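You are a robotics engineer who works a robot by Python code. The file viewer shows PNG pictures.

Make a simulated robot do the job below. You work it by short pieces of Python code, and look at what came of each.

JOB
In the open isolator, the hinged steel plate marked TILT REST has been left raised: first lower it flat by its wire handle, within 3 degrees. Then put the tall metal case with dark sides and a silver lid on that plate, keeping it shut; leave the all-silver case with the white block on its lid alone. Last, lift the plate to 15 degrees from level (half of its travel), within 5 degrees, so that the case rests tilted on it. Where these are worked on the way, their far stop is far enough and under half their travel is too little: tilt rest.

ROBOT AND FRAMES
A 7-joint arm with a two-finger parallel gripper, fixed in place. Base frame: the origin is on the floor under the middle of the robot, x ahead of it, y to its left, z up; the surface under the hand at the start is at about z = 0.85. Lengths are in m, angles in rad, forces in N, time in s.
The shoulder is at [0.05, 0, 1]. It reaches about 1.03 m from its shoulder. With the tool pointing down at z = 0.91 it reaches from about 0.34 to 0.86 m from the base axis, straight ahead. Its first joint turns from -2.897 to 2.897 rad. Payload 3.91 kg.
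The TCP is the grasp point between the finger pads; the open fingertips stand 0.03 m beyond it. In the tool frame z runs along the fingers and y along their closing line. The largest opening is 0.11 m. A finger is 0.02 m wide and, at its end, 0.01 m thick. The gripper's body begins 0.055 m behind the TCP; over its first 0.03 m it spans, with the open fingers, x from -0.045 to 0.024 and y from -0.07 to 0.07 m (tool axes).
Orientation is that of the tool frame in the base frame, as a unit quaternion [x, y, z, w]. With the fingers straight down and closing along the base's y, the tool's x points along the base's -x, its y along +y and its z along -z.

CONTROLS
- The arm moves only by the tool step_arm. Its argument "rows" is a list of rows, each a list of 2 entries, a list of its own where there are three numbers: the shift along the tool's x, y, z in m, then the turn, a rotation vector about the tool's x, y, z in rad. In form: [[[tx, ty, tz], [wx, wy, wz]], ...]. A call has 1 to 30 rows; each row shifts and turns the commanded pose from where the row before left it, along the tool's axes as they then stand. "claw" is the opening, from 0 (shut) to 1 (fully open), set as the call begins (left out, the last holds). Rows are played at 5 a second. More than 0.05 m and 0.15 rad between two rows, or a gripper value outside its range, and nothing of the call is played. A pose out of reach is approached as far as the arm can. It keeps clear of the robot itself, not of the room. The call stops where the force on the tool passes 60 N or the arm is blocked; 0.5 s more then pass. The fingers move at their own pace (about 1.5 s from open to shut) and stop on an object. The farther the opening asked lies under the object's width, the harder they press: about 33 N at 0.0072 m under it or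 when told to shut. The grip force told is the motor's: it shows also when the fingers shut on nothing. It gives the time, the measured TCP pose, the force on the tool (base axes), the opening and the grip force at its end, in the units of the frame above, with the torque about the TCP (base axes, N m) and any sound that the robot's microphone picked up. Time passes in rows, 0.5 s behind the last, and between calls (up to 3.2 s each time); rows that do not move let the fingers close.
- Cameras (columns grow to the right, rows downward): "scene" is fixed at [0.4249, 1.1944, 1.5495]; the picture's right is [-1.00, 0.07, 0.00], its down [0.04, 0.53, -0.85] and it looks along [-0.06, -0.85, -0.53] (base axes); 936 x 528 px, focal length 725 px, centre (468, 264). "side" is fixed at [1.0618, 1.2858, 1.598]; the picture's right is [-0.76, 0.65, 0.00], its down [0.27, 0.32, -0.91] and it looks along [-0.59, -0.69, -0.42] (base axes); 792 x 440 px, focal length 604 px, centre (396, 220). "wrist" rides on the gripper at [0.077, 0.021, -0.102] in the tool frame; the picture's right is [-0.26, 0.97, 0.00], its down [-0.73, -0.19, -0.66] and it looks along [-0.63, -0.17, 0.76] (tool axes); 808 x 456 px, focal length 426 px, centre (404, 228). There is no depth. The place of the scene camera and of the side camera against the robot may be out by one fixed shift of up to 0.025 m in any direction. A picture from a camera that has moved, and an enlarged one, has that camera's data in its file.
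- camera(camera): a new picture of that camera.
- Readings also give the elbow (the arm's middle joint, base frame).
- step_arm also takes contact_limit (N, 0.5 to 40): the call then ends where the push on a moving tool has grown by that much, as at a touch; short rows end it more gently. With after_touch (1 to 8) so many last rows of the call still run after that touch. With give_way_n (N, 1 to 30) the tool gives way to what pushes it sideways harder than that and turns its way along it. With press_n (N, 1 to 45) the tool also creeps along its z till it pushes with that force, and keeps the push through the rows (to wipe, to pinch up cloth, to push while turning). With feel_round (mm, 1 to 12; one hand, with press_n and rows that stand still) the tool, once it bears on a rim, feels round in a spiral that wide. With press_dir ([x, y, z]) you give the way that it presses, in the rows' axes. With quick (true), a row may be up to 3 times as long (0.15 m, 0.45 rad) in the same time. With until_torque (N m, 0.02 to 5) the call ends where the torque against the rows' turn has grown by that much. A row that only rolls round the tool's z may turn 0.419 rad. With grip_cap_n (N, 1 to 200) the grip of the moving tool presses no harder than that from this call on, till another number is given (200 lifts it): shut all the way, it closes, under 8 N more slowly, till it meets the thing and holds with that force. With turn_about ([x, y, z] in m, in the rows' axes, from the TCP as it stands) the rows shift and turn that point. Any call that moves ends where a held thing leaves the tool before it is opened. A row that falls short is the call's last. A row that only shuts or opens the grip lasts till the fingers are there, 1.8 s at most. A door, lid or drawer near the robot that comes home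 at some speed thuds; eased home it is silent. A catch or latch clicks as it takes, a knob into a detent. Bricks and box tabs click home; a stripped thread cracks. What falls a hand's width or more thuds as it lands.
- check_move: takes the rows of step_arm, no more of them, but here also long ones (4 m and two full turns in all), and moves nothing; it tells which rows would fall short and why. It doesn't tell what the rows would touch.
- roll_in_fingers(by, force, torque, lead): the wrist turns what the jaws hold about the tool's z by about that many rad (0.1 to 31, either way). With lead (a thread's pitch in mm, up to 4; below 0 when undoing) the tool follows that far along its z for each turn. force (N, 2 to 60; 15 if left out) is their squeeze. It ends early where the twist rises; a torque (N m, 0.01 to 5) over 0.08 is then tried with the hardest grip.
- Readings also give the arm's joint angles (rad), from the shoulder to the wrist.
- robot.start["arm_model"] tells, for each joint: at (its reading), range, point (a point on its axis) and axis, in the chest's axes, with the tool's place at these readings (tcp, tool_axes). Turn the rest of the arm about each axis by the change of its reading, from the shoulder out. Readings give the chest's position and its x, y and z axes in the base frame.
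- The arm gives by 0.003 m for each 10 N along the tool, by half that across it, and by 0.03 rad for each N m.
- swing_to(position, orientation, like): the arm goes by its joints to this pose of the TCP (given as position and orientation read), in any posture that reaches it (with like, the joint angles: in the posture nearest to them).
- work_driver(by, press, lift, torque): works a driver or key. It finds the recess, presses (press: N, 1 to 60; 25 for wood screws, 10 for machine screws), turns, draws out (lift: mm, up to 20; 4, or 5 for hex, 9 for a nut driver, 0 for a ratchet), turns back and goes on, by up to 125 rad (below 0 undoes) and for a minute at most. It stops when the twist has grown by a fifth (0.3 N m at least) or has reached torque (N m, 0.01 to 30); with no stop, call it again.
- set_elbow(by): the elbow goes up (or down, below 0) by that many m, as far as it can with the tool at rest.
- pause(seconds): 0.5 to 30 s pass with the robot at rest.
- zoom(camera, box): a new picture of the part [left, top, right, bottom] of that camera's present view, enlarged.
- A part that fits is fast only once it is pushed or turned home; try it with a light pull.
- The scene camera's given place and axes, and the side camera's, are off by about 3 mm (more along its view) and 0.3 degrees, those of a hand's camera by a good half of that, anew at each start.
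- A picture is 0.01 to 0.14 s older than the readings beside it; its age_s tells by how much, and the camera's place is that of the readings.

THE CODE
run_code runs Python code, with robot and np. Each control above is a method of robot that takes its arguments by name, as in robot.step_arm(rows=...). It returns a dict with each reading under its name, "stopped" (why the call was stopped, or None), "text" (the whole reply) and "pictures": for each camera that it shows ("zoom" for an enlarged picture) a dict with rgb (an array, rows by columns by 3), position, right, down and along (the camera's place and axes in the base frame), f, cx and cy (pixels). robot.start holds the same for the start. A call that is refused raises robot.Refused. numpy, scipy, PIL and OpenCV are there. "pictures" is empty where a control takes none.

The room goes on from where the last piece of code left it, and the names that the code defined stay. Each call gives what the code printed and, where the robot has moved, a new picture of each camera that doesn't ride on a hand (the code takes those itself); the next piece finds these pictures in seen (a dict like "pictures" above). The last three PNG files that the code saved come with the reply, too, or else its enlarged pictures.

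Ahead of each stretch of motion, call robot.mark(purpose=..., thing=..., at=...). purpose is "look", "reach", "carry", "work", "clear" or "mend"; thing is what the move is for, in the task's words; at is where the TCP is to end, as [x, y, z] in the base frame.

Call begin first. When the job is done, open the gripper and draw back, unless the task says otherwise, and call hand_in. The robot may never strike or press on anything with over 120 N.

Request:
begin()

```text
The code runs in /workdir/runs/start0.
t: 0.0
position: [0.2408, 0.4766, 1.2686]
orientation: [0.001, 1.0, 0.0, 0.0]
wrist_force: [0.4, 0.1, 0.5]
moment: [-0.01, 0.01, 0.06]
gripper_width: 0.1097
grasp_force: 0.1
joint angles: [-1.187, 0.187, 0.005, 1.307, -0.002, 1.646, 1.192]
elbow: [0.0957, 0.1093, 1.4077]
chest position: [0.0008, -0.0007, 0.9999]
chest axes: [[1.0, 0.0004, 0.0], [-0.0004, 1.0, -0.0001], [0.0, 0.0001, 1.0]]
at 0 s; pictures: scene, side
```

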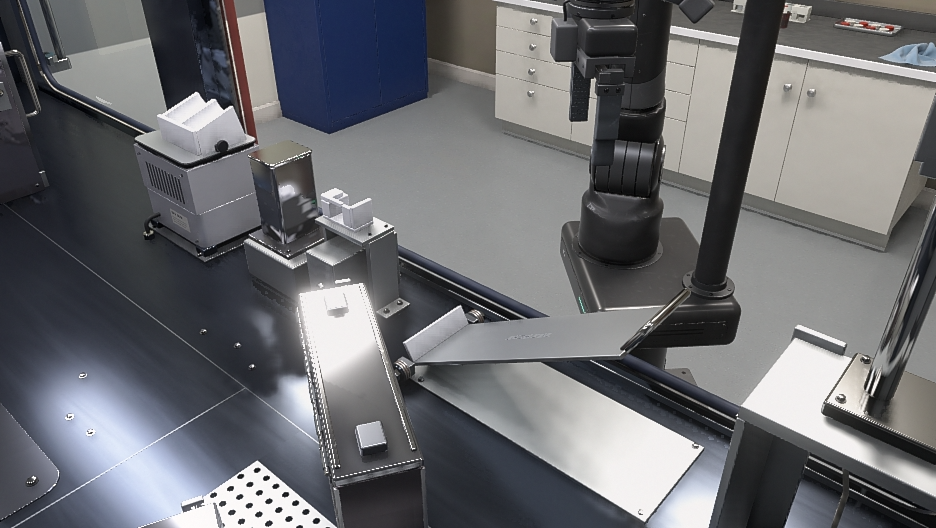

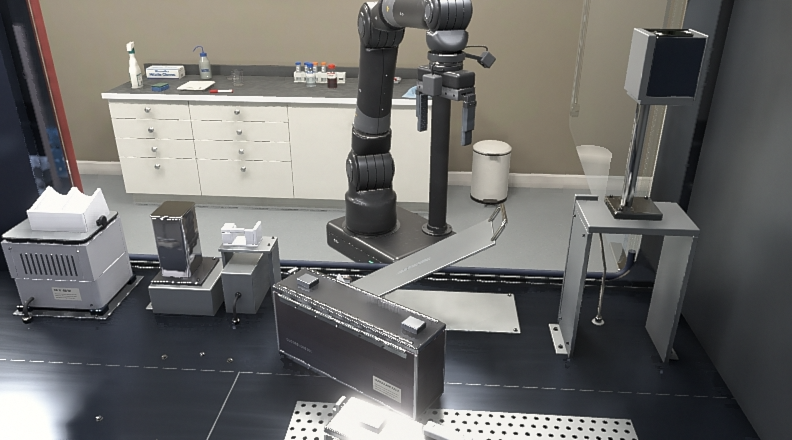

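```python
from PIL import Image
import json
print(robot.start.keys())
print(robot.start['arm_model'])
for k,v in robot.start['pictures'].items():
    print(k,{a:(b if a!='rgb' else b.shape) for a,b in v.items()})
r=robot.camera(camera='wrist')
print(r['text'])
w0=r['pictures']['wrist']
Image.fromarray(w0['rgb']).save('w0.png')
z=robot.zoom(camera='scene',box=[380,240,740,443]); Image.fromarray(z['pictures']['zoom']['rgb']).save('z1.png'); print({a:(b if a!='rgb' else b.shape) for a,b in z['pictures']['zoom'].items()})
z=robot.zoom(camera='side',box=[250,180,550,440]); Image.fromarray(z['pictures']['zoom']['rgb']).save('z2.png'); print({a:(b if a!='rgb' else b.shape) for a,b in z['pictures']['zoom'].items()})
```

```text
dict_keys(['stopped', 'text', 't', 'position', 'orientation', 'wrist_force', 'moment', 'gripper_width', 'grasp_force', 'joint angles', 'elbow', 'chest position', 'chest axes', 'pictures', 'arm_model'])
{'at': [-1.18665, 0.18727, 0.00506, 1.30812, -0.00105, 1.64637, 1.19136], 'range': [[-2.86234, 2.86234], [-1.46608, 2.05949], [-2.56563, 2.56563], [0.03491, 2.56563], [-2.86234, 2.86234], [-2.00713, 2.00713], [-3.00197, 3.00197]], 'point': [[0.05, -0.0001, -0.1798], [0.05, -0.0001, 0.0002], [0.0588, 0.0217, 0.124], [0.0936, 0.1085, 0.4055], [0.1398, 0.2243, 0.4547], [0.2402, 0.4763, 0.4752], [0.2402, 0.4763, 0.4052]], 'axis': [[0.0, 0.0001, -1.0], [-0.9271, 0.3747, 0.0], [0.0697, 0.1725, 0.9825], [-0.929, 0.3701, 0.001], [0.3691, 0.9263, 0.0755], [-0.929, 0.3701, -0.0001], [0.0, 0.0, -1.0]], 'slides': [False, False, False, False, False, False, False], 'tcp': [0.2402, 0.4763, 0.2702], 'tool_axes': [[-1.0, -0.0003, 0.0], [-0.0003, 1.0, 0.0], [0.0, 0.0, -1.0]]}
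scene {'position': array([0.4249, 1.1944, 1.5495]), 'right': array([-0.9977,  0.0678,  0.    ]), 'down': array([ 0.036 ,  0.5292, -0.8477]), 'along': array([-0.0575, -0.8458, -0.5304]), 'f': 725.3, 'cx': 468.0, 'cy': 264.0, 'age_s': 0.05, 'rgb': (528, 936, 3)}
wrist {'position': array([0.1642, 0.4957, 1.3695]), 'right': array([ 0.2577,  0.9662, -0.0012]), 'down': array([ 0.7293, -0.1937,  0.6561]), 'along': array([ 0.6337, -0.1699, -0.7547]), 'f': 426.0, 'cx': 404.0, 'cy': 228.0, 'age_s': 0.04, 'rgb': (456, 808, 3)}
side {'position': array([1.0618, 1.2858, 1.598 ]), 'right': array([-0.76  ,  0.6499,  0.    ]), 'down': array([ 0.2732,  0.3195, -0.9074]), 'along': array([-0.5897, -0.6896, -0.4204]), 'f': 604.4, 'cx': 396.0, 'cy': 220.0, 'age_s': 0.051, 'rgb': (440, 792, 3)}
taken
{'position': array([0.4249, 1.1944, 1.5495]), 'right': array([-0.9977,  0.0678,  0.    ]), 'down': array([ 0.036 ,  0.5292, -0.8477]), 'along': array([-0.0575, -0.8458, -0.5304]), 'f': 1885.9, 'cx': 228.8, 'cy': 62.5, 'age_s': 0.05, 'rgb': (528, 936, 3)}
{'position': array([1.0618, 1.2858, 1.598 ]), 'right': array([-0.76  ,  0.6499,  0.    ]), 'down': array([ 0.2732,  0.3195, -0.9074]), 'along': array([-0.5897, -0.6896, -0.4204]), 'f': 1022.9, 'cx': 389.2, 'cy': 67.7, 'age_s': 0.051, 'rgb': (440, 792, 3)}
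at 0 s; pictures: w0.png, z1.png, z2.png
```

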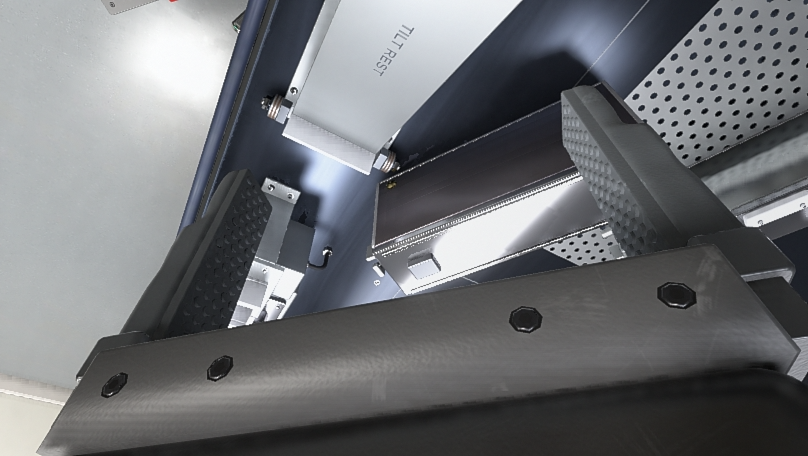

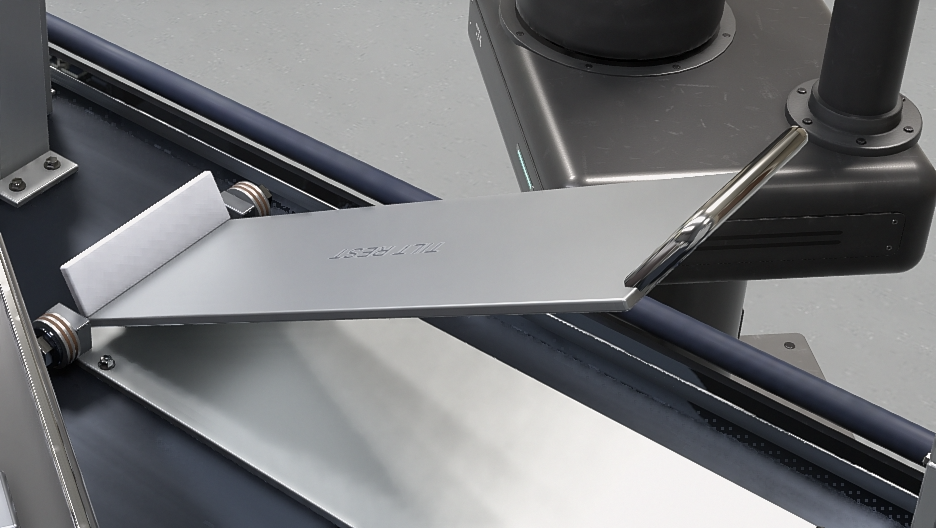

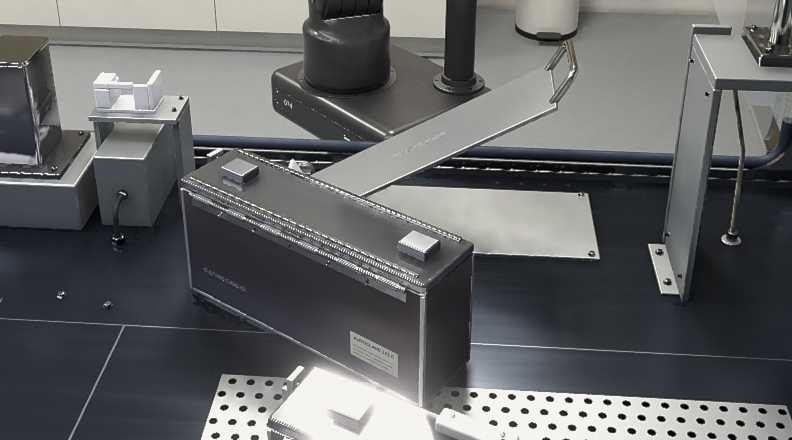

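```python
from scipy.spatial.transform import Rotation as Rot
cams={k:robot.start['pictures'][k] for k in ['scene','side']}
def zoom(cam,box,name=None):
    z=robot.zoom(camera=cam,box=box)['pictures']['zoom']
    if name: Image.fromarray(z['rgb']).save(name)
    return z
def ray(c,u,v):
    d=c['along']+c['right']*(u-c['cx'])/c['f']+c['down']*(v-c['cy'])/c['f']
    return np.array(c['position']),d/np.linalg.norm(d)
def proj(c,p):
    q=np.array(p)-c['position']; z=q@c['along']
    return np.array([c['cx']+c['f']*(q@c['right'])/z,c['cy']+c['f']*(q@c['down'])/z])
def tri(*obs):
    A=np.zeros((3,3));b=np.zeros(3);R=[]
    for c,u,v in obs:
        o,d=ray(c,u,v);M=np.eye(3)-np.outer(d,d);A+=M;b+=M@o;R.append((o,M))
    p=np.linalg.solve(A,b)
    return p,[float(np.linalg.norm(M@(p-o))) for o,M in R]
def onz(c,u,v,z):
    o,d=ray(c,u,v);return o+d*(z-o[2])/d[2]
np.set_printoptions(precision=4,suppress=True)
zA=zoom('scene',[580,275,736,363],'zA.png')
zB=zoom('side',[435,190,567,263],'zB.png')
zC=zoom('scene',[370,295,526,383],'zC.png')
for z in (zA,zB,zC): print(z['f'],z['cx'],z['cy'],z['rgb'].shape)
```

```text
4352.0 -672.0 -66.0 (528, 936, 3)
3626.7 -234.0 181.0 (440, 792, 3)
4352.0 588.0 -186.0 (528, 936, 3)
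at 0 s; pictures: zA.png, zB.png, zC.png
```

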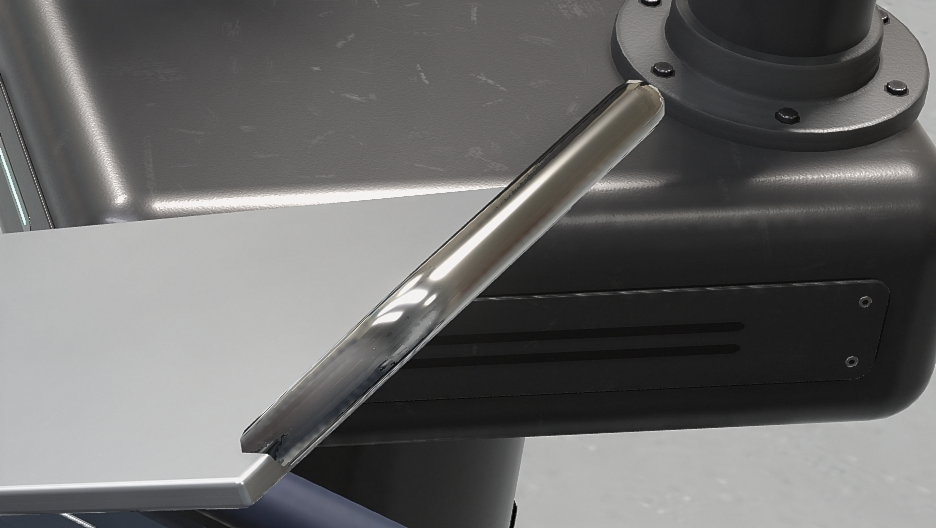

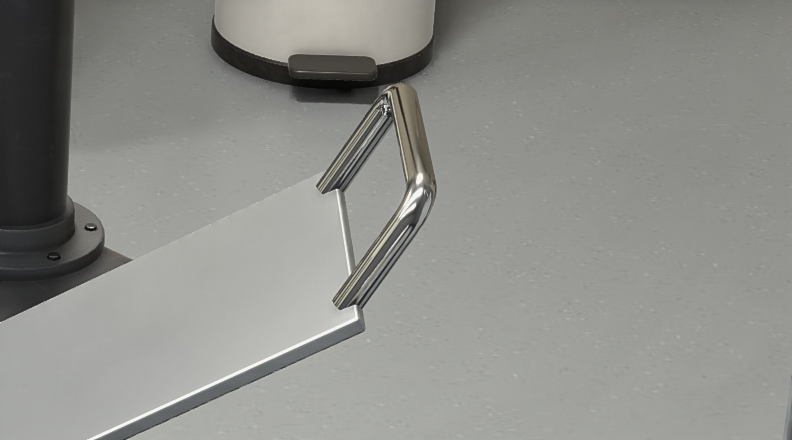

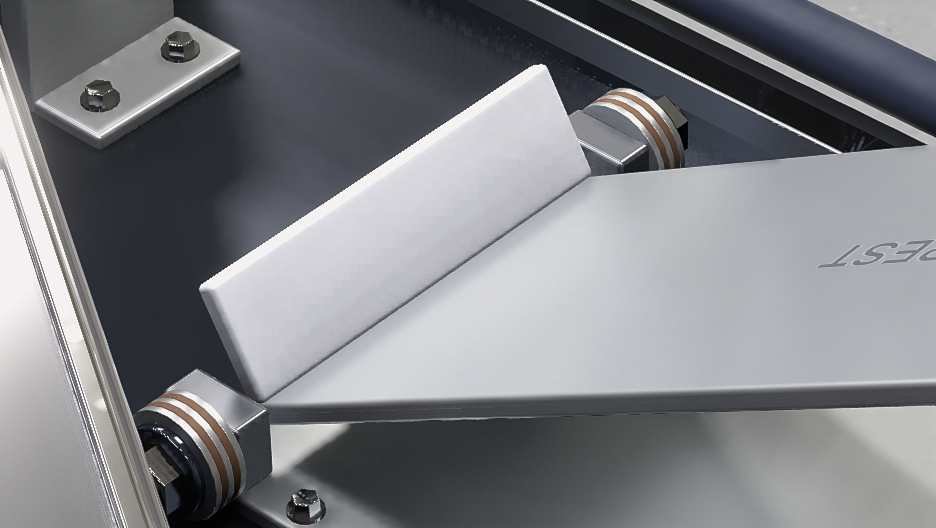

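```python
zD=zoom('scene',[530,30,710,170],'zD.png')
zE=zoom('side',[385,60,525,160],'zE.png')
zF=zoom('scene',[560,400,740,528],'zF.png')
for z in (zD,zE,zF): print(z['f'],z['cx'],z['cy'],z['rgb'].shape)
```

```text
2735.5 -105.3 882.5 (528, 936, 3)
2659.6 136.4 704.0 (440, 792, 3)
2992.0 -282.8 -561.0 (528, 936, 3)
at 0 s; pictures: zD.png, zE.png, zF.png
```

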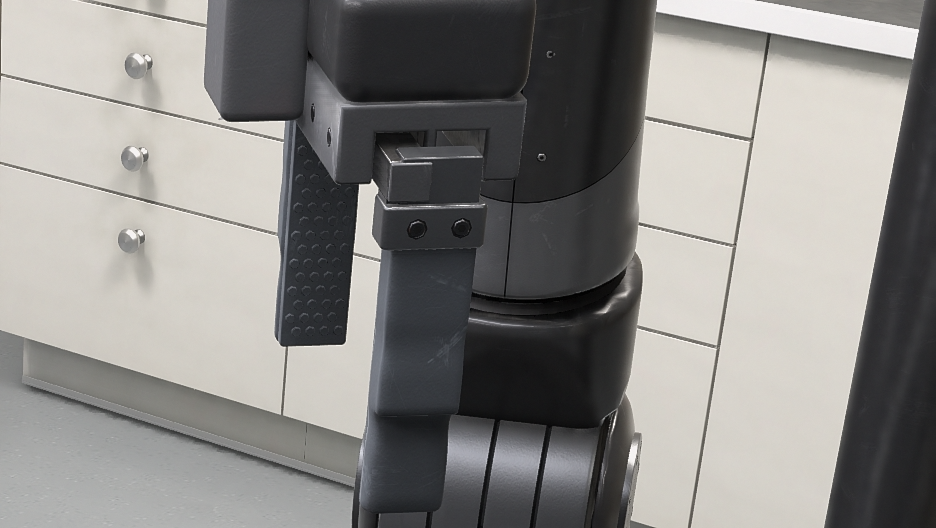

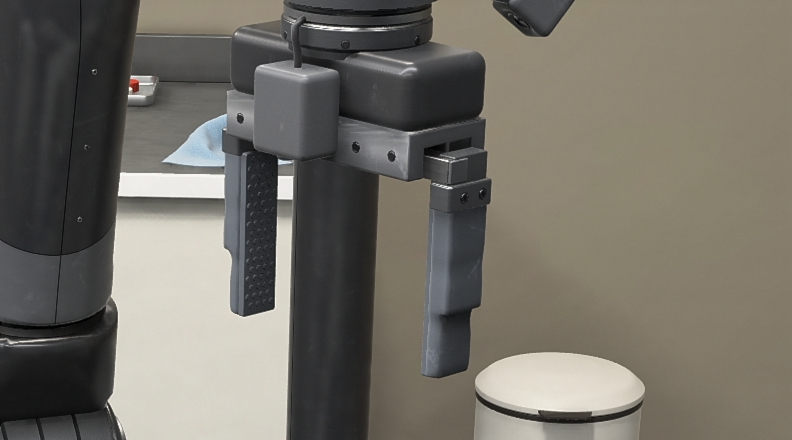

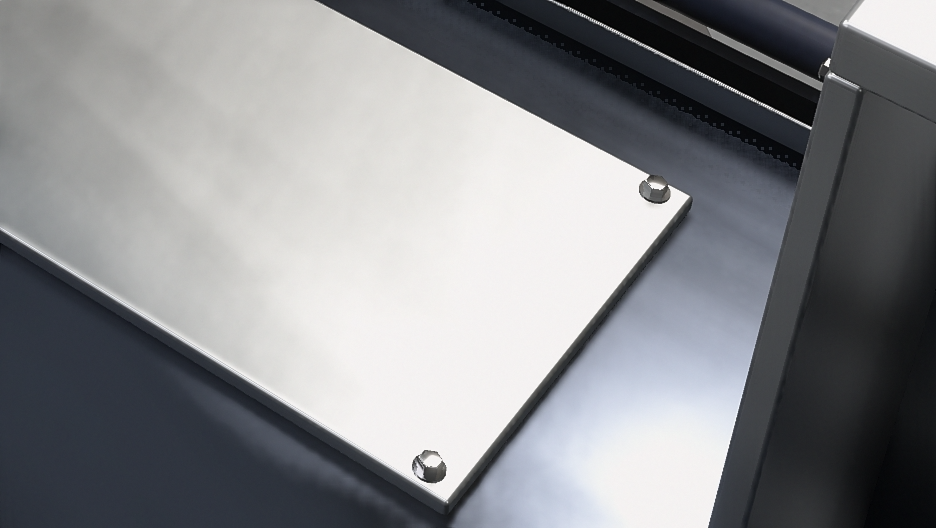

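```python
zG=zoom('side',[420,275,552,348],'zG.png')
zH=zoom('side',[260,255,460,425],'zH.png')
zI=zoom('scene',[230,270,500,528],'zI.png')
for z in (zG,zH,zI): print(z['f'],z['cx'],z['cy'],z['rgb'].shape)
```

```text
3626.7 -144.0 -329.0 (440, 792, 3)
1564.4 489.2 -90.6 (440, 792, 3)
1484.4 678.8 -12.3 (528, 936, 3)
at 0 s; pictures: zG.png, zH.png, zI.png
```

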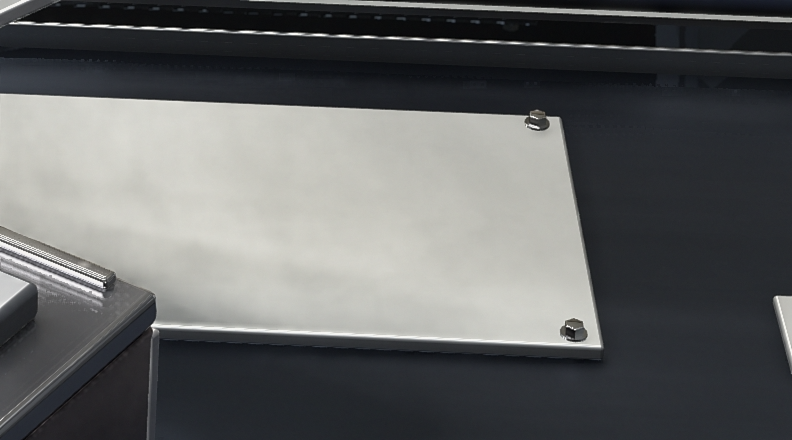

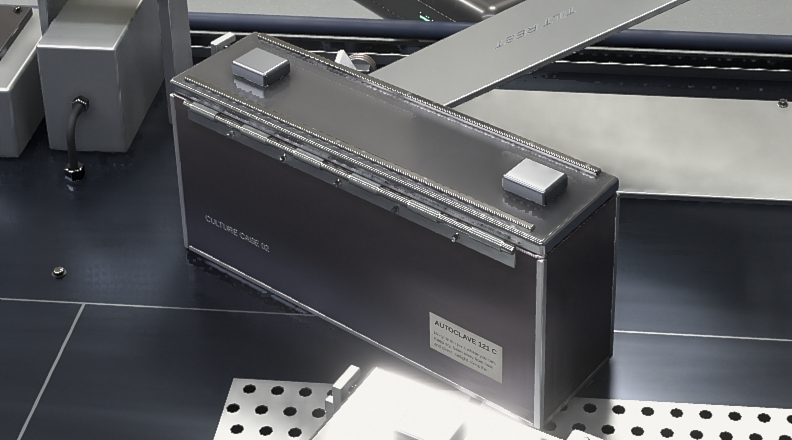

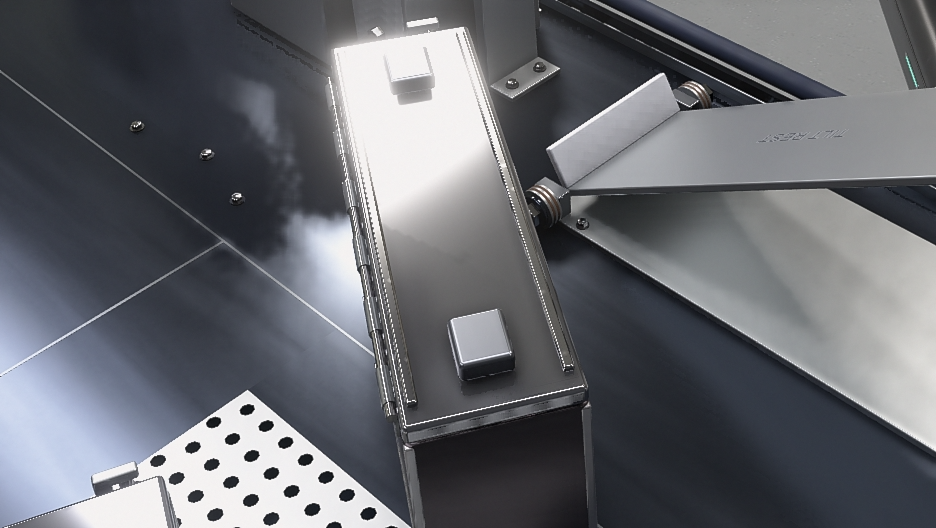

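```python
def T(n,*o):
    p,e=tri(*o);print(n,p,np.round(e,4));return p
T('tip +x',(zD,283,346),(zE,244,316))
T('tip -x',(zD,345,344),(zE,274,310))
T('near tip +x',(zD,368,513),(zE,439,377))
T('near tip -x',(zD,440,510),(zE,467,370))
print('true',0.2408,0.4766-0.05485,0.4766+0.065,1.2386)
b1=T('bolt far',(zF,656,183),(zG,537,115))
b2=T('bolt near',(zF,431,459),(zG,574,324))
c1=T('base corner far',(zF,691,197),(zG,561,117))
c2=T('base corner near',(zF,447,502),(zG,602,347))
p1=T('plate near corner top',(zA,243,483),(zB,360,317))
h1=T('handle far bend',(zA,645,100),(zB,399,97))
h2=T('handle near bend',(zA,425,305),(zB,422,188))
h3=T('handle near foot',(zA,258,445),(zB,344,303))
L1=T('lid c +x +y',(zI,404,430),(zH,543,245))
L2=T('lid c -x +y',(zI,585,388),(zH,617,180))
L3=T('lid c +x -y',(zI,333,49),(zH,172,80))
L4=T('lid c -x -y',(zI,467,27),(zH,255,33))
k1=T('block near',(zI,479,335),(zH,535,172))
k2=T('block far',(zI,407,62),(zH,261,62))
print(np.linalg.norm(L1-L2),np.linalg.norm(L3-L4),np.linalg.norm(L1-L3),np.linalg.norm(L2-L4))
```

```text
tip +x [0.2544 0.4173 1.247 ] [0.0013 0.0013]
tip -x [0.2353 0.417  1.2466] [0.0017 0.0017]
near tip +x [0.2553 0.5411 1.2481] [0.0012 0.0012]
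near tip -x [0.2353 0.5387 1.2469] [0.0016 0.0016]
true 0.2408 0.42175 0.5416000000000001 1.2386
bolt far [0.0876 0.5487 0.8577] [0.0008 0.0008]
bolt near [0.1861 0.6474 0.8584] [0.0005 0.0005]
base corner far [0.077  0.552  0.8542] [0.0008 0.0008]
base corner near [0.184  0.6585 0.8537] [0.0005 0.0005]
plate near corner top [0.2218 0.6037 1.0563] [0.0007 0.0007]
handle far bend [0.1342 0.5418 1.0911] [0.0019 0.0019]
handle near bend [0.1939 0.603  1.0941] [0.0004 0.0004]
handle near foot [0.2159 0.5917 1.0549] [0.0008 0.0008]
lid c +x +y [0.5213 0.7048 1.0017] [0.0004 0.0004]
lid c -x +y [0.4359 0.6836 1.0006] [0.0006 0.0006]
lid c +x -y [0.5956 0.382  1.0018] [0.0005 0.0005]
lid c -x -y [0.51   0.3604 1.0008] [0.0006 0.0006]
block near [0.4872 0.6597 1.0166] [0.0001 0.0001]
block far [0.5431 0.421  1.0153] [0.0013 0.0013]
0.08802346777934454 0.08833313405906573 0.3312386710054535 0.3315765501270397
at 0 s; pictures: none, as the robot has not moved
```

```python
wA=zoom('wrist',[240,70,440,210],'wA.png')
wB=zoom('wrist',[340,170,540,310],'wB.png')
wC=zoom('wrist',[520,40,720,200],'wC.png')
for z in (wA,wB,wC): print(z['f'],z['cx'],z['cy'],z['rgb'].shape)
```

```text
1387.5 612.5 514.6 (456, 808, 3)
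1387.5 286.7 188.9 (456, 808, 3)
1214.0 -211.6 535.8 (456, 808, 3)
at 0 s; pictures: wA.png, wB.png, wC.png
```

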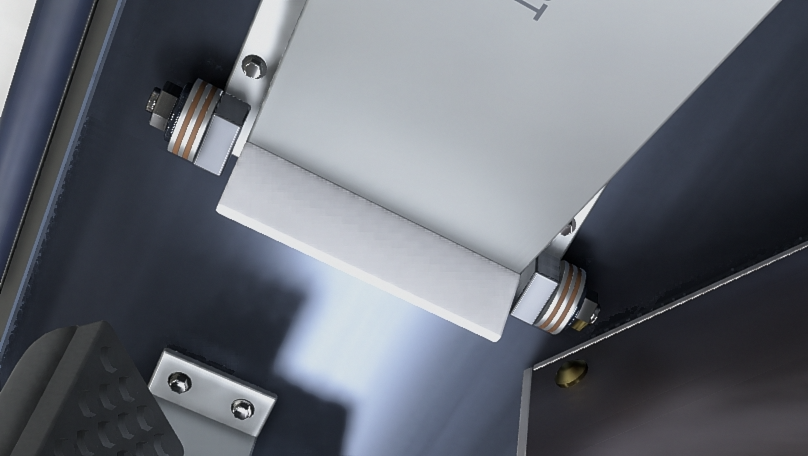

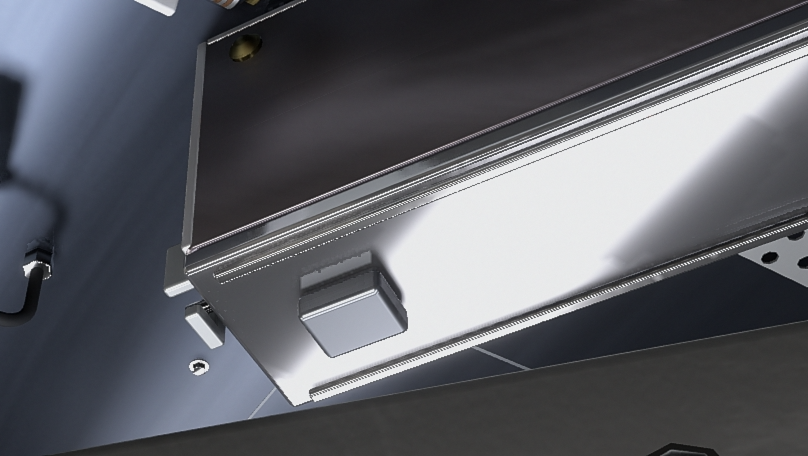

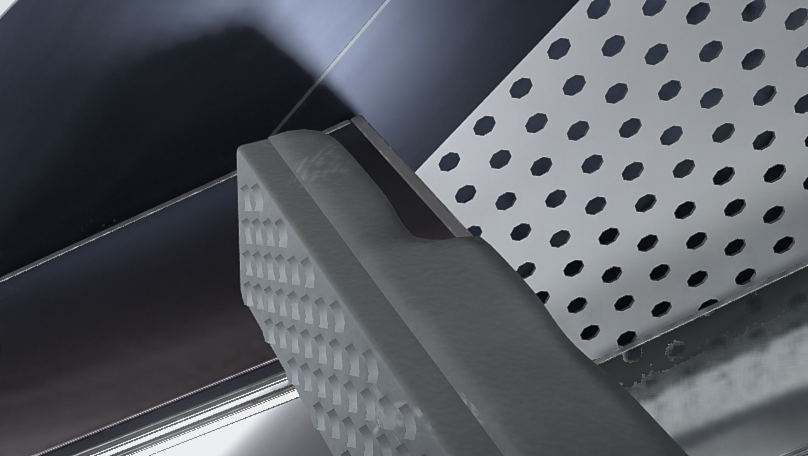

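```python
zJ=zoom('side',[262,258,394,331],'zJ.png')
zK=zoom('side',[350,300,482,373],'zK.png')
zL=zoom('scene',[300,410,456,498],'zL.png')
for z in (zJ,zK,zL): print(z['f'],z['cx'],z['cy'],z['rgb'].shape)
```

```text
3626.7 804.0 -227.0 (440, 792, 3)
3626.7 276.0 -479.0 (440, 792, 3)
4352.0 1008.0 -876.0 (528, 936, 3)
at 0 s; pictures: zJ.png, zK.png, zL.png
```

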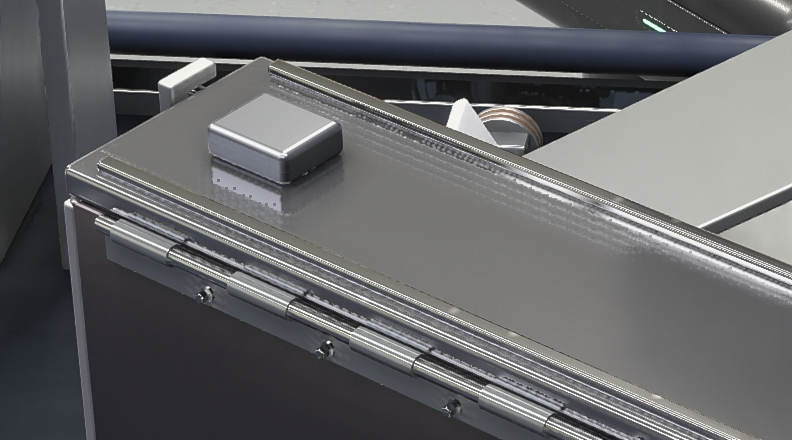

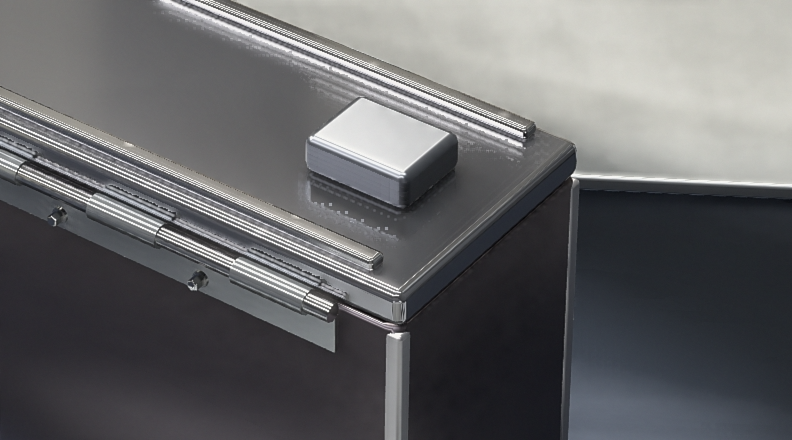

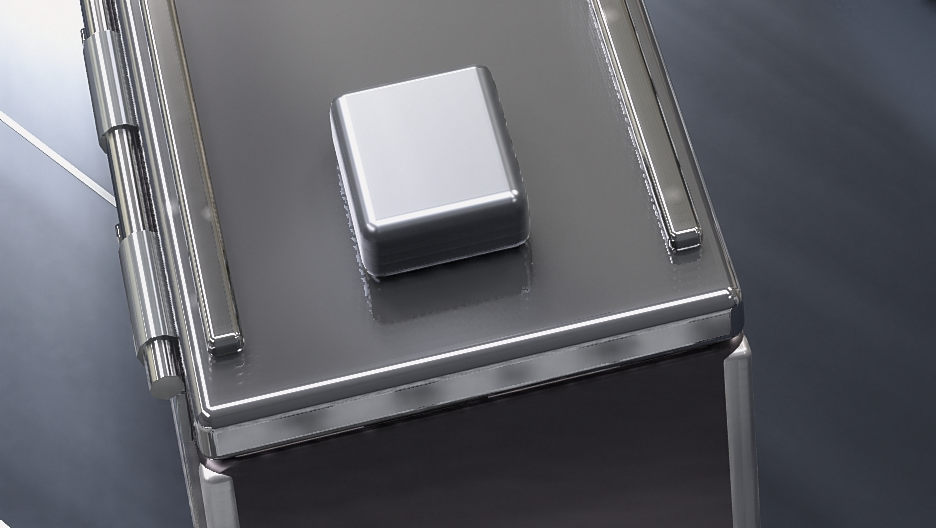

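```python
zM=zoom('side',[262,315,394,388],'zM.png')
zN=zoom('side',[350,365,482,438],'zN.png')
zO=zoom('scene',[265,260,421,348],'zO.png')
for z in (zM,zN,zO): print(z['f'],z['cx'],z['cy'],z['rgb'].shape)
```

```text
3626.7 804.0 -569.0 (440, 792, 3)
3626.7 276.0 -869.0 (440, 792, 3)
4352.0 1218.0 24.0 (528, 936, 3)
at 0 s; pictures: zM.png, zN.png, zO.png
```

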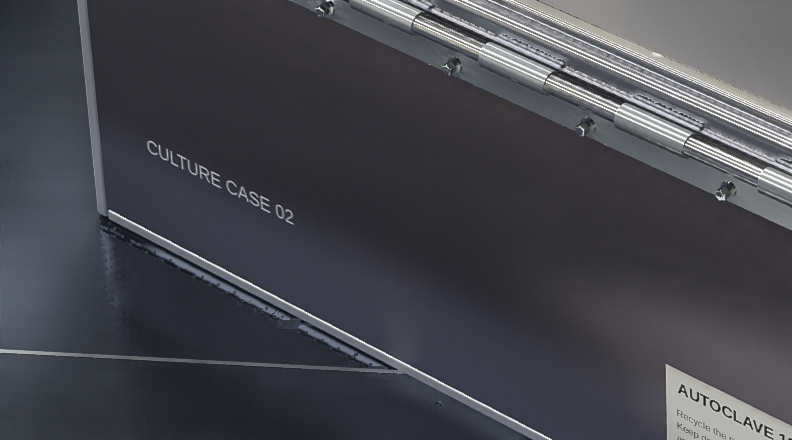

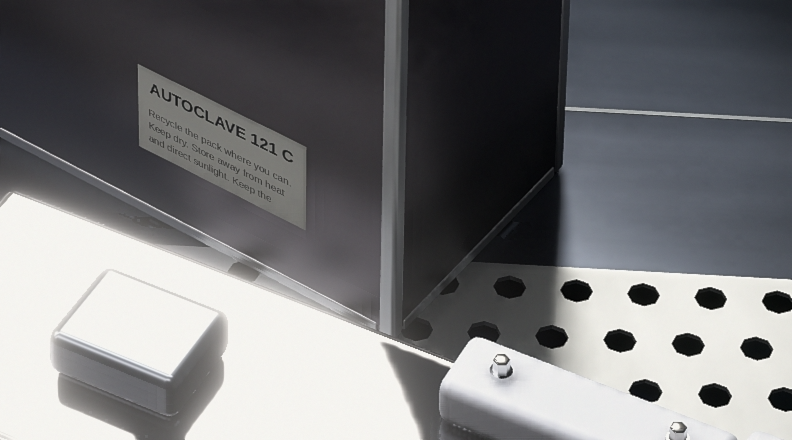

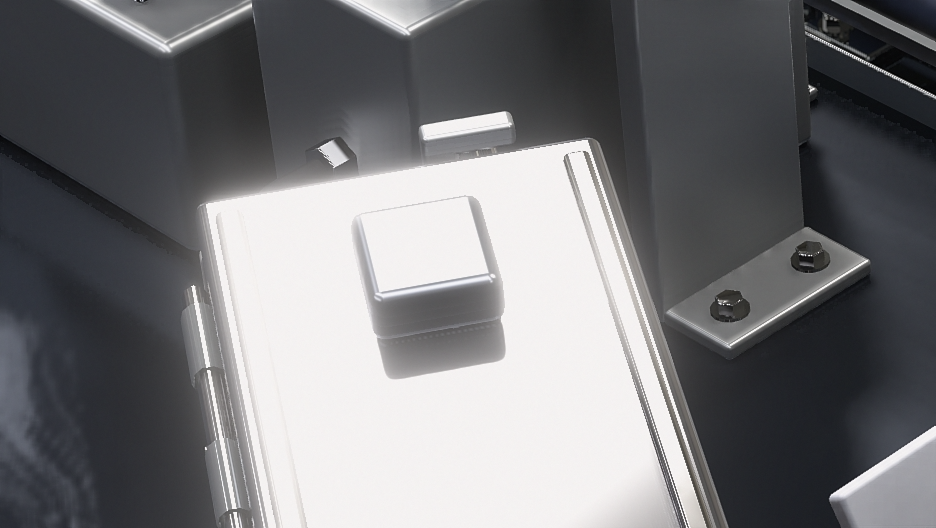

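```python
from scipy.optimize import least_squares
def kind(c):
    for k in ('scene','side'):
        if np.allclose(c['position'],cams[k]['position']): return k
    return 'wrist'
def corr(c,x):
    k=kind(c); M=np.array([c['right'],c['down'],c['along']]).T
    U,_,Vt=np.linalg.svd(M);M=U@Vt
    i={'scene':3,'side':9,'wrist':15}[k]
    p=np.array(c['position'])+M@x[i:i+3]+(x[:3] if k!='wrist' else 0)
    M=M@Rot.from_rotvec(x[i+3:i+6]).as_matrix()
    d=dict(c);d.update(position=p,right=M[:,0],down=M[:,1],along=M[:,2]);return d
sig=np.array([.012]*3+[.002,.002,.004]+[.004]*3+[.002,.002,.004]+[.004]*3+[.0012,.0012,.002]+[.0025]*3)
P0=np.array(robot.start['position']);R0=Rot.from_quat(robot.start['orientation'])
OBS={
'boltF':[(zF,656,183),(zG,537,115)],
'boltN':[(zF,431,459),(zG,574,324)],
'bcF':[(zF,691,197),(zG,561,117)],
'bcN':[(zF,447,502),(zG,602,347)],
'pcN':[(zA,243,483),(zB,360,317)],
'kN':[(zL,426,146),(zK,381,134)],
'kF':[(zO,426,244),(zJ,275,123),(wB,355,324)],
'L1':[(zL,203,420),(zK,401,293)],
'L2':[(zL,738,293),(zK,575,143)],
'L3':[(zO,200,204),(zJ,66,168),(wB,294,406)],
'L4':[(zO,596,138),(zJ,261,56),(wB,186,271)],
'br1':[(zO,731,299),(wA,242,411)],
'br2':[(zO,811,250),(wA,179,385)],
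'stopF':[(zC,541,65),(wA,216,210),(zJ,461,99)],
'stopN':[(zC,200,288),(wA,497,342)],
'juncF':[(zC,591,177),(wA,248,142)],
'juncN':[(zC,262,403),(wA,520,275)],
'latch':[(zO,467,122),(zJ,187,70),(wB,203,331)],
'railNp':[(zL,224,340),(zK,376,258)],
'railNm':[(zL,685,233),(zK,531,125)],
}
# known tool-frame points: (tool point, pose pos, pose rot, cam,u,v)
KN=[((-.0095,-.05485,0.03),P0,R0,zD,283,346),((-.0095,-.05485,0.03),P0,R0,zE,244,316),
((.0095,-.05485,0.03),P0,R0,zD,345,344),((.0095,-.05485,0.03),P0,R0,zE,274,310),
((.0095,.05485,0.03),P0,R0,wC,238,147),((-.0095,.05485,0.03),P0,R0,wC,242,302)]
def BA(verbose=True):
    names=list(OBS);p0=np.concatenate([tri(*OBS[n])[0] for n in names])
    def res(v):
        x=v[:21];dz=v[21];r=[x/sig,[dz/.002]]
        for i,n in enumerate(names):
            p=v[22+3*i:25+3*i]
            for c,u,w in OBS[n]:
                cc=corr(c,x);dist=np.linalg.norm(p-cc['position'])
                r.append((proj(cc,p)-[u,w])/np.hypot(1.2,0.0005*c['f']/dist))
        for t,P,R,c,u,w in KN:
            p=P+R.apply(np.array(t)+[0,0,dz]);cc=corr(c,x);dist=np.linalg.norm(p-cc['position'])
            r.append((proj(cc,p)-[u,w])/np.hypot(1.2,0.0008*c['f']/dist))
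        return np.concatenate(r)
    s=least_squares(res,np.concatenate([np.zeros(22),p0]),x_scale=0.003,loss='soft_l1',f_scale=2)
    x=s.x[:21];pts={n:s.x[22+3*i:25+3*i] for i,n in enumerate(names)}
    C=np.sqrt(np.diag(np.linalg.inv(s.jac.T@s.jac)))
    if verbose:
        print('cost',s.cost,len(s.fun)-len(s.x),'max',np.abs(s.fun).max());print(x.reshape(-1,3),s.x[21])
        for i,n in enumerate(names): print(n,pts[n],C[22+3*i:25+3*i])
    return x,pts
X,PT=BA()
```

```text
cost 8.984360978983066 42 max 1.2487014609912344
[[-0.0083 -0.0016 -0.0127]
 [-0.0003  0.0004  0.0017]
 [ 0.002  -0.0034  0.0041]
 [ 0.0005 -0.0003  0.0005]
 [ 0.0027  0.      0.0008]
 [ 0.0008 -0.0005 -0.0018]
 [ 0.0031  0.0011  0.0023]] 0.00011243391342645657
boltF [0.0899 0.5555 0.857 ] [0.0022 0.0023 0.0041]
boltN [0.1861 0.6519 0.8567] [0.0017 0.0022 0.0038]
bcF [0.0796 0.5589 0.8537] [0.0023 0.0023 0.0042]
bcN [0.1841 0.6629 0.8522] [0.0017 0.0022 0.0038]
pcN [0.2198 0.6079 1.0508] [0.0013 0.002  0.0025]
kN [0.4812 0.6606 1.0084] [0.0018 0.0021 0.0024]
kF [0.5361 0.424  1.0093] [0.0018 0.0012 0.0025]
L1 [0.5151 0.7064 0.9969] [0.002  0.0023 0.0025]
L2 [0.43   0.6857 0.9962] [0.0017 0.0023 0.0025]
L3 [0.5901 0.3861 0.9967] [0.0021 0.0014 0.0026]
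L4 [0.5046 0.3665 0.9971] [0.0017 0.0015 0.0026]
br1 [0.4867 0.2348 0.8577] [0.0017 0.0025 0.0035]
br2 [0.4656 0.2138 0.858 ] [0.0017 0.0026 0.0035]
stopF [0.3716 0.2863 0.8964] [0.0012 0.002  0.0033]
stopN [0.4574 0.3698 0.8947] [0.0016 0.0017 0.0032]
juncF [0.3599 0.2988 0.8695] [0.0012 0.0021 0.0035]
juncN [0.444  0.3826 0.8694] [0.0015 0.0016 0.0034]
latch [0.5327 0.3651 1.0018] [0.0018 0.0015 0.0026]
railNp [0.5126 0.6933 1.0001] [0.002  0.0023 0.0025]
railNm [0.4385 0.6765 1.0011] [0.0017 0.0022 0.0025]
at 0 s; pictures: none, as the robot has not moved
```

```python
zP=zoom('scene',[690,290,936,528],'zP.png')
zQ=zoom('side',[520,170,740,380],'zQ.png')
zR=zoom('side',[540,0,792,200],'zR.png')
for z in (zP,zQ,zR): print(z['f'],z['cx'],z['cy'],z['rgb'].shape)
```

```text
1609.1 -102.3 -57.7 (528, 936, 3)
1266.5 -37.7 104.8 (440, 792, 3)
1329.8 -79.2 484.0 (440, 792, 3)
at 0 s; pictures: zP.png, zQ.png, zR.png
```

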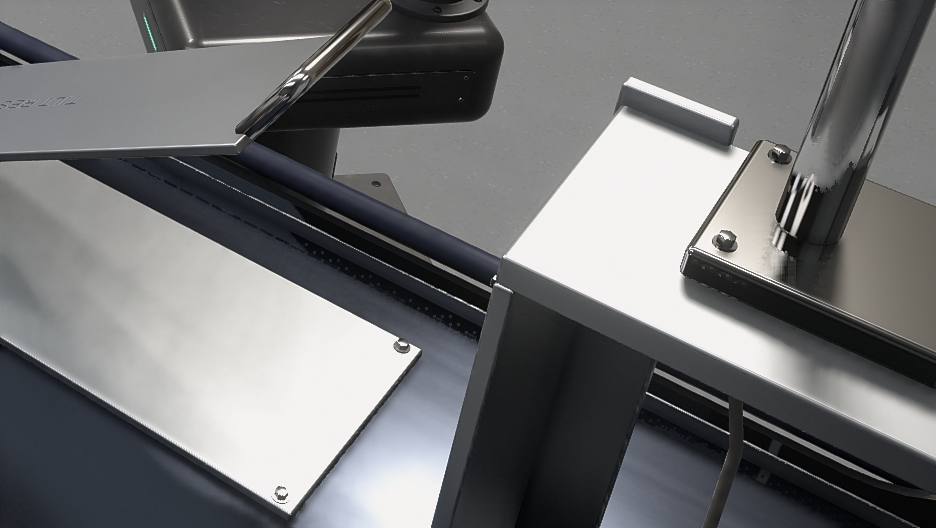

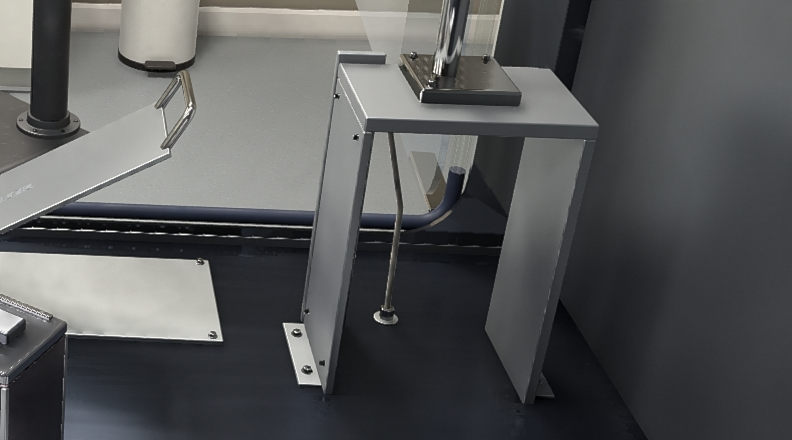

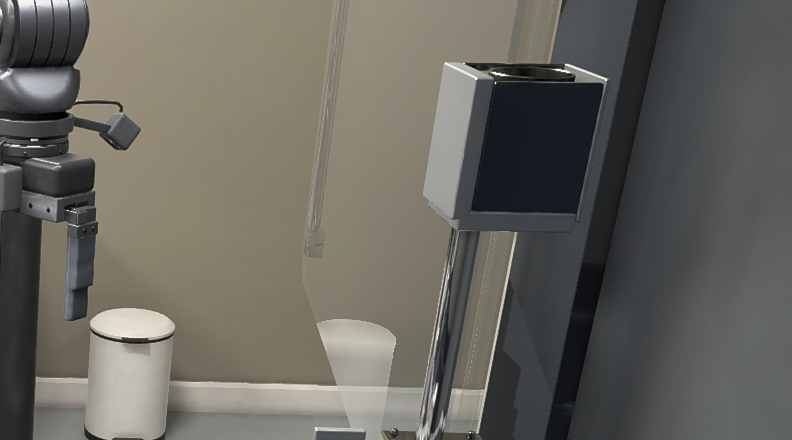

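```python
def TC(*o): return tri(*[(corr(c,X),u,v) for c,u,v in o])
U=np.array([-1,1,0])/2**.5; V=np.array([1,1,0])/2**.5; Z=np.array([0,0,1.])
O=(PT['juncF']+PT['juncN'])/2; O[2]=0
def loc(p): q=np.array(p)-O; return np.array([q@U,q@V,q[2]])
def glob(u,v,z): return O+U*u+V*v+Z*z
for n in ['bcF','bcN','boltF','boltN','pcN','stopF','stopN','juncF','juncN','L1','L2','L3','L4','br1']: print(n,loc(PT[n]))
for n,o in {'stand top near':[(zP,503,258),(zQ,367,119)],'stand ledge':[(zP,630,78),(zQ,338,51)],'ped bolt':[(zP,725,236),(zQ,430,82)],
 'hF':[(zA,645,100),(zB,399,97)],'hN':[(zA,425,305),(zB,422,188)],'footN':[(zA,258,445),(zB,344,303)],
 'nutN':[(zC,152,487),(wA,592,313)],'blockN top':[(zC,269,409),(wA,536,272)],'blockF top':[(zC,648,147),(wA,213,116)]}.items():
    p,e=TC(*o);print(n,p,loc(p),np.round(e,4))
def onv(c,u,w,v):
    o,d=ray(corr(c,X),u,w);return loc(o+d*(v-(o-O)@V)/(d@V))
print('stand foot',loc(onz(corr(zQ,X),327,395,0.848)),loc(onz(corr(zQ,X),284,323,0.852)),loc(onz(corr(zQ,X),298,384,0.852)))
for pt in [(456,231),(572,231),(474,81)]: print('head',onv(zR,*pt,0.17))
for v in (-.08,-.075,-.07): print('washer F',v,onv(zJ,510,138,v),onv(zC,636,143,v),onv(wA,195,120,v))
for v in (.08,.075,.07): print('washer N',v,onv(zC,190,455,v),onv(wA,561,298,v))
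```

```text
bcF [ 0.3822 -0.0737  0.8537]
bcN [0.3819 0.0737 0.8522]
boltF [ 0.3725 -0.0688  0.857 ]
boltN [0.3727 0.0674 0.8567]
pcN [0.3178 0.0601 1.0508]
stopF [-0.017  -0.06    0.8964]
stopN [-0.0187  0.0598  0.8947]
juncF [ 0.0001 -0.0593  0.8695]
juncN [-0.0001  0.0593  0.8694]
L1 [0.1785 0.3386 0.9969]
L2 [0.2241 0.2638 0.9962]
L3 [-0.1009  0.1651  0.9967]
L4 [-0.0544  0.0908  0.9971]
br1 [-0.1348 -0.015   0.8577]
stand top near [0.1727 0.7758 1.1315] [0.4698 0.1455 1.1315] [0.0004 0.0004]
stand ledge [0.0876 0.688  1.1425] [0.4678 0.0233 1.1425] [0. 0.]
ped bolt [0.102  0.7888 1.1493] [0.529  0.1047 1.1493] [0.0003 0.0003]
hF [0.1335 0.5473 1.0854] [ 0.3359 -0.0437  1.0854] [0.0006 0.0006]
hN [0.1922 0.6074 1.0882] [0.3369 0.0402 1.0882] [0.0006 0.0006]
footN [0.214  0.5961 1.0495] [0.3135 0.0477 1.0495] [0.0001 0.0001]
nutN [0.4706 0.4063 0.8662] [-0.0021  0.0949  0.8662] [0.0012 0.0012]
blockN top [0.4421 0.3902 0.8737] [0.0066 0.0634 0.8737] [0.0001 0.0001]
blockF top [0.345  0.2922 0.8735] [ 0.0059 -0.0746  0.8735] [0.0007 0.0007]
stand foot [0.4702 0.1471 0.848 ] [0.4468 0.0379 0.852 ] [0.4447 0.1378 0.852 ]
head [0.5125 0.17   1.3542]
head [0.5919 0.17   1.3557]
head [0.5077 0.17   1.4568]
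washer F -0.08 [-0.002  -0.08    0.8683] [-0.0021 -0.08    0.8674] [-0.0026 -0.08    0.8685]
washer F -0.075 [-0.0011 -0.075   0.8712] [ 0.0022 -0.075   0.8723] [ 0.0632 -0.075   0.9856]
washer F -0.07 [-0.0002 -0.07    0.8742] [ 0.0065 -0.07    0.8771] [ 0.129  -0.07    1.1026]
washer N 0.08 [-0.0035  0.08    0.8645] [-0.0027  0.08    0.8677]
washer N 0.075 [-0.0091  0.075   0.8582] [0.0075 0.075  0.8858]
washer N 0.07 [-0.0147  0.07    0.8519] [0.0176 0.07   0.904 ]
at 0 s; pictures: none, as the robot has not moved
```

```python
zS=zoom('side',[340,0,560,150],'zS.png')
zT=zoom('scene',[520,0,760,135],'zT.png')
for z in (zS,zT): print(z['f'],z['cx'],z['cy'],z['rgb'].shape)
def tool(p): return R0.inv().apply(p-P0)
for n,o in {'rail +y -x bottom':[(zD,335,183),(zE,408,181)],'rail +y +x top':[(zD,526,98),(zE,485,119)],'rail +y -x top':[(zD,341,104),(zE,409,133)],
 'box bottom':[(zD,220,120),(zE,300,161)],'slide':[(zD,388,165),(zE,449,161)],'finger screw':[(zD,417,229),(zE,464,198)],'finger step':[(zD,376,416),(zE,445,316)]}.items():
    p,e=TC(*o);print(n,tool(p),np.round(e,4))
```

```text
1773.0 237.6 645.3 (440, 792, 3)
2828.8 -202.8 1029.6 (528, 936, 3)
rail +y -x bottom [-0.0237  0.0577 -0.0554] [0.0001 0.0001]
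rail +y +x top [ 0.0223  0.0565 -0.0745] [0.0005 0.0005]
rail +y -x top [-0.0236  0.0571 -0.0749] [0. 0.]
box bottom [-0.0457  0.0165 -0.0596] [0. 0.]
slide [-0.0142  0.0713 -0.0642] [0.0003 0.0003]
finger screw [-0.0059  0.0729 -0.0483] [0.0001 0.0001]
finger step [-0.0111  0.0703  0.0014] [0.0002 0.0002]
at 0 s; pictures: zS.png, zT.png
```

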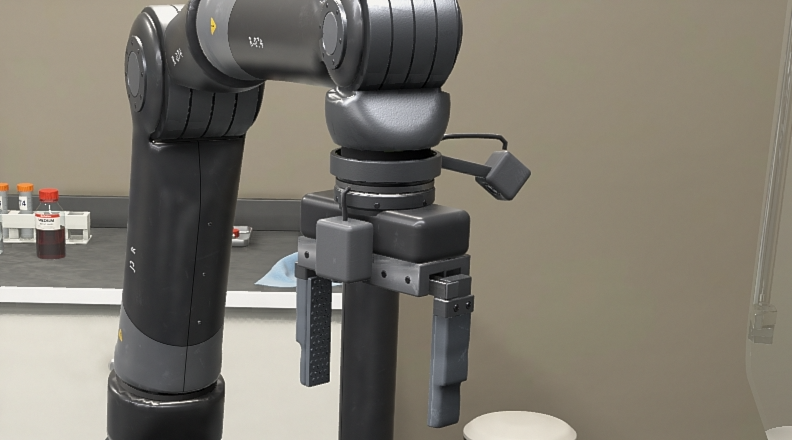

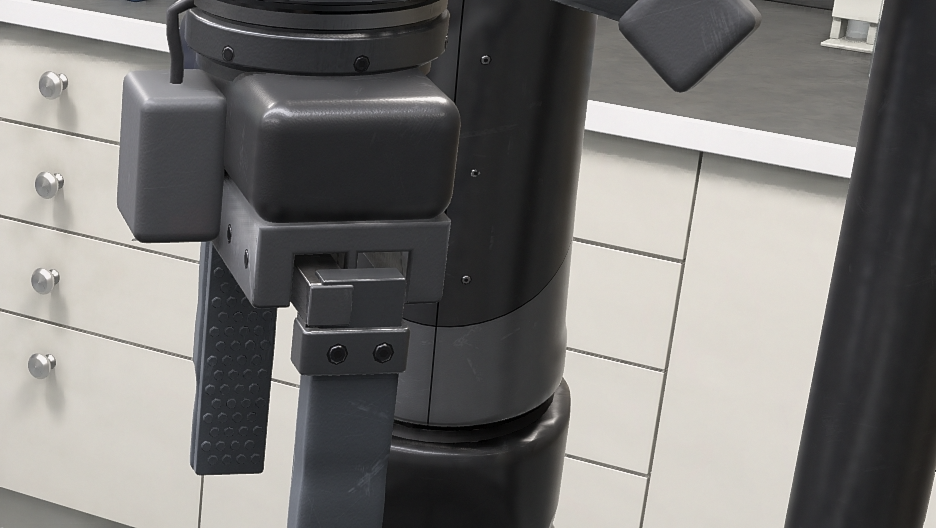

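```python
print('door edge',loc(onz(corr(zR,X),302,275,0.87)),loc(onz(corr(zR,X),348,425,0.87)))
print('sill',loc(onz(corr(zQ,X),400,221,0.87)),loc(onz(corr(zP,X),420,232,0.87)))
HU,HZ=-0.002,0.8665
BR,BPH=0.4044,np.radians(3.1)   # bar radius from the hinge, angle above the plate
def bar(th): return glob(HU+BR*np.cos(th+BPH),0,HZ+BR*np.sin(th+BPH))
AL,BE=np.radians(25),np.radians(15)
def hpose(th,back=0.0,d=0.012):
    b=BE-th
    y=np.cos(b)*U-np.sin(b)*Z; z0=-(np.cos(b)*Z+np.sin(b)*U); z=np.cos(AL)*z0+np.sin(AL)*V
    return bar(th)-z*(d+back),Rot.from_matrix(np.array([np.cross(y,z),y,z]).T)
CMD=[P0.copy(),R0]
def rows_from(poses,start=None):
    p,R=start or CMD; rows=[]
    for q,S in poses:
        rows.append([R.inv().apply(q-p).tolist(),(R.inv()*S).as_rotvec().tolist()]);p,R=q,S
    return rows
def cpose(c,yaw,z):
    x=np.array([np.cos(yaw),np.sin(yaw),0]);zz=-Z
    return np.array([c[0],c[1],z]),Rot.from_matrix(np.array([x,np.cross(zz,x),zz]).T)
CC=(PT['L1']+PT['L2']+PT['L3']+PT['L4'])/4
dl=(PT['L3']+PT['L4']-PT['L1']-PT['L2']);CY=np.arctan2(dl[1],dl[0]);print(CC,np.degrees(CY),np.linalg.norm(dl)/2)
t30=np.radians(30)
plan=[hpose(t30,.06),hpose(t30),hpose(t30/2),hpose(0),hpose(0,.06),cpose(CC,CY,1.07),cpose(CC,CY,.96),cpose(CC,CY,1.03),cpose(glob(.172,0,0),-np.pi/4,1.03),cpose(glob(.172,0,0),-np.pi/4,.98),cpose(glob(.172,0,0),-np.pi/4,1.1),hpose(0,.12),hpose(0),hpose(t30/2)]
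print(robot.check_move(rows=rows_from(plan))['text'])
```

```text
door edge [ 0.7527 -1.4534  0.87  ] [ 0.6767 -0.6695  0.87  ]
sill [ 0.6016 -0.1482  0.87  ] [ 0.3434 -0.1464  0.87  ]
[0.51   0.5362 0.9967] -76.8438988422029 0.328394059039803
every row is in reach
at 0 s; pictures: scene, side
```

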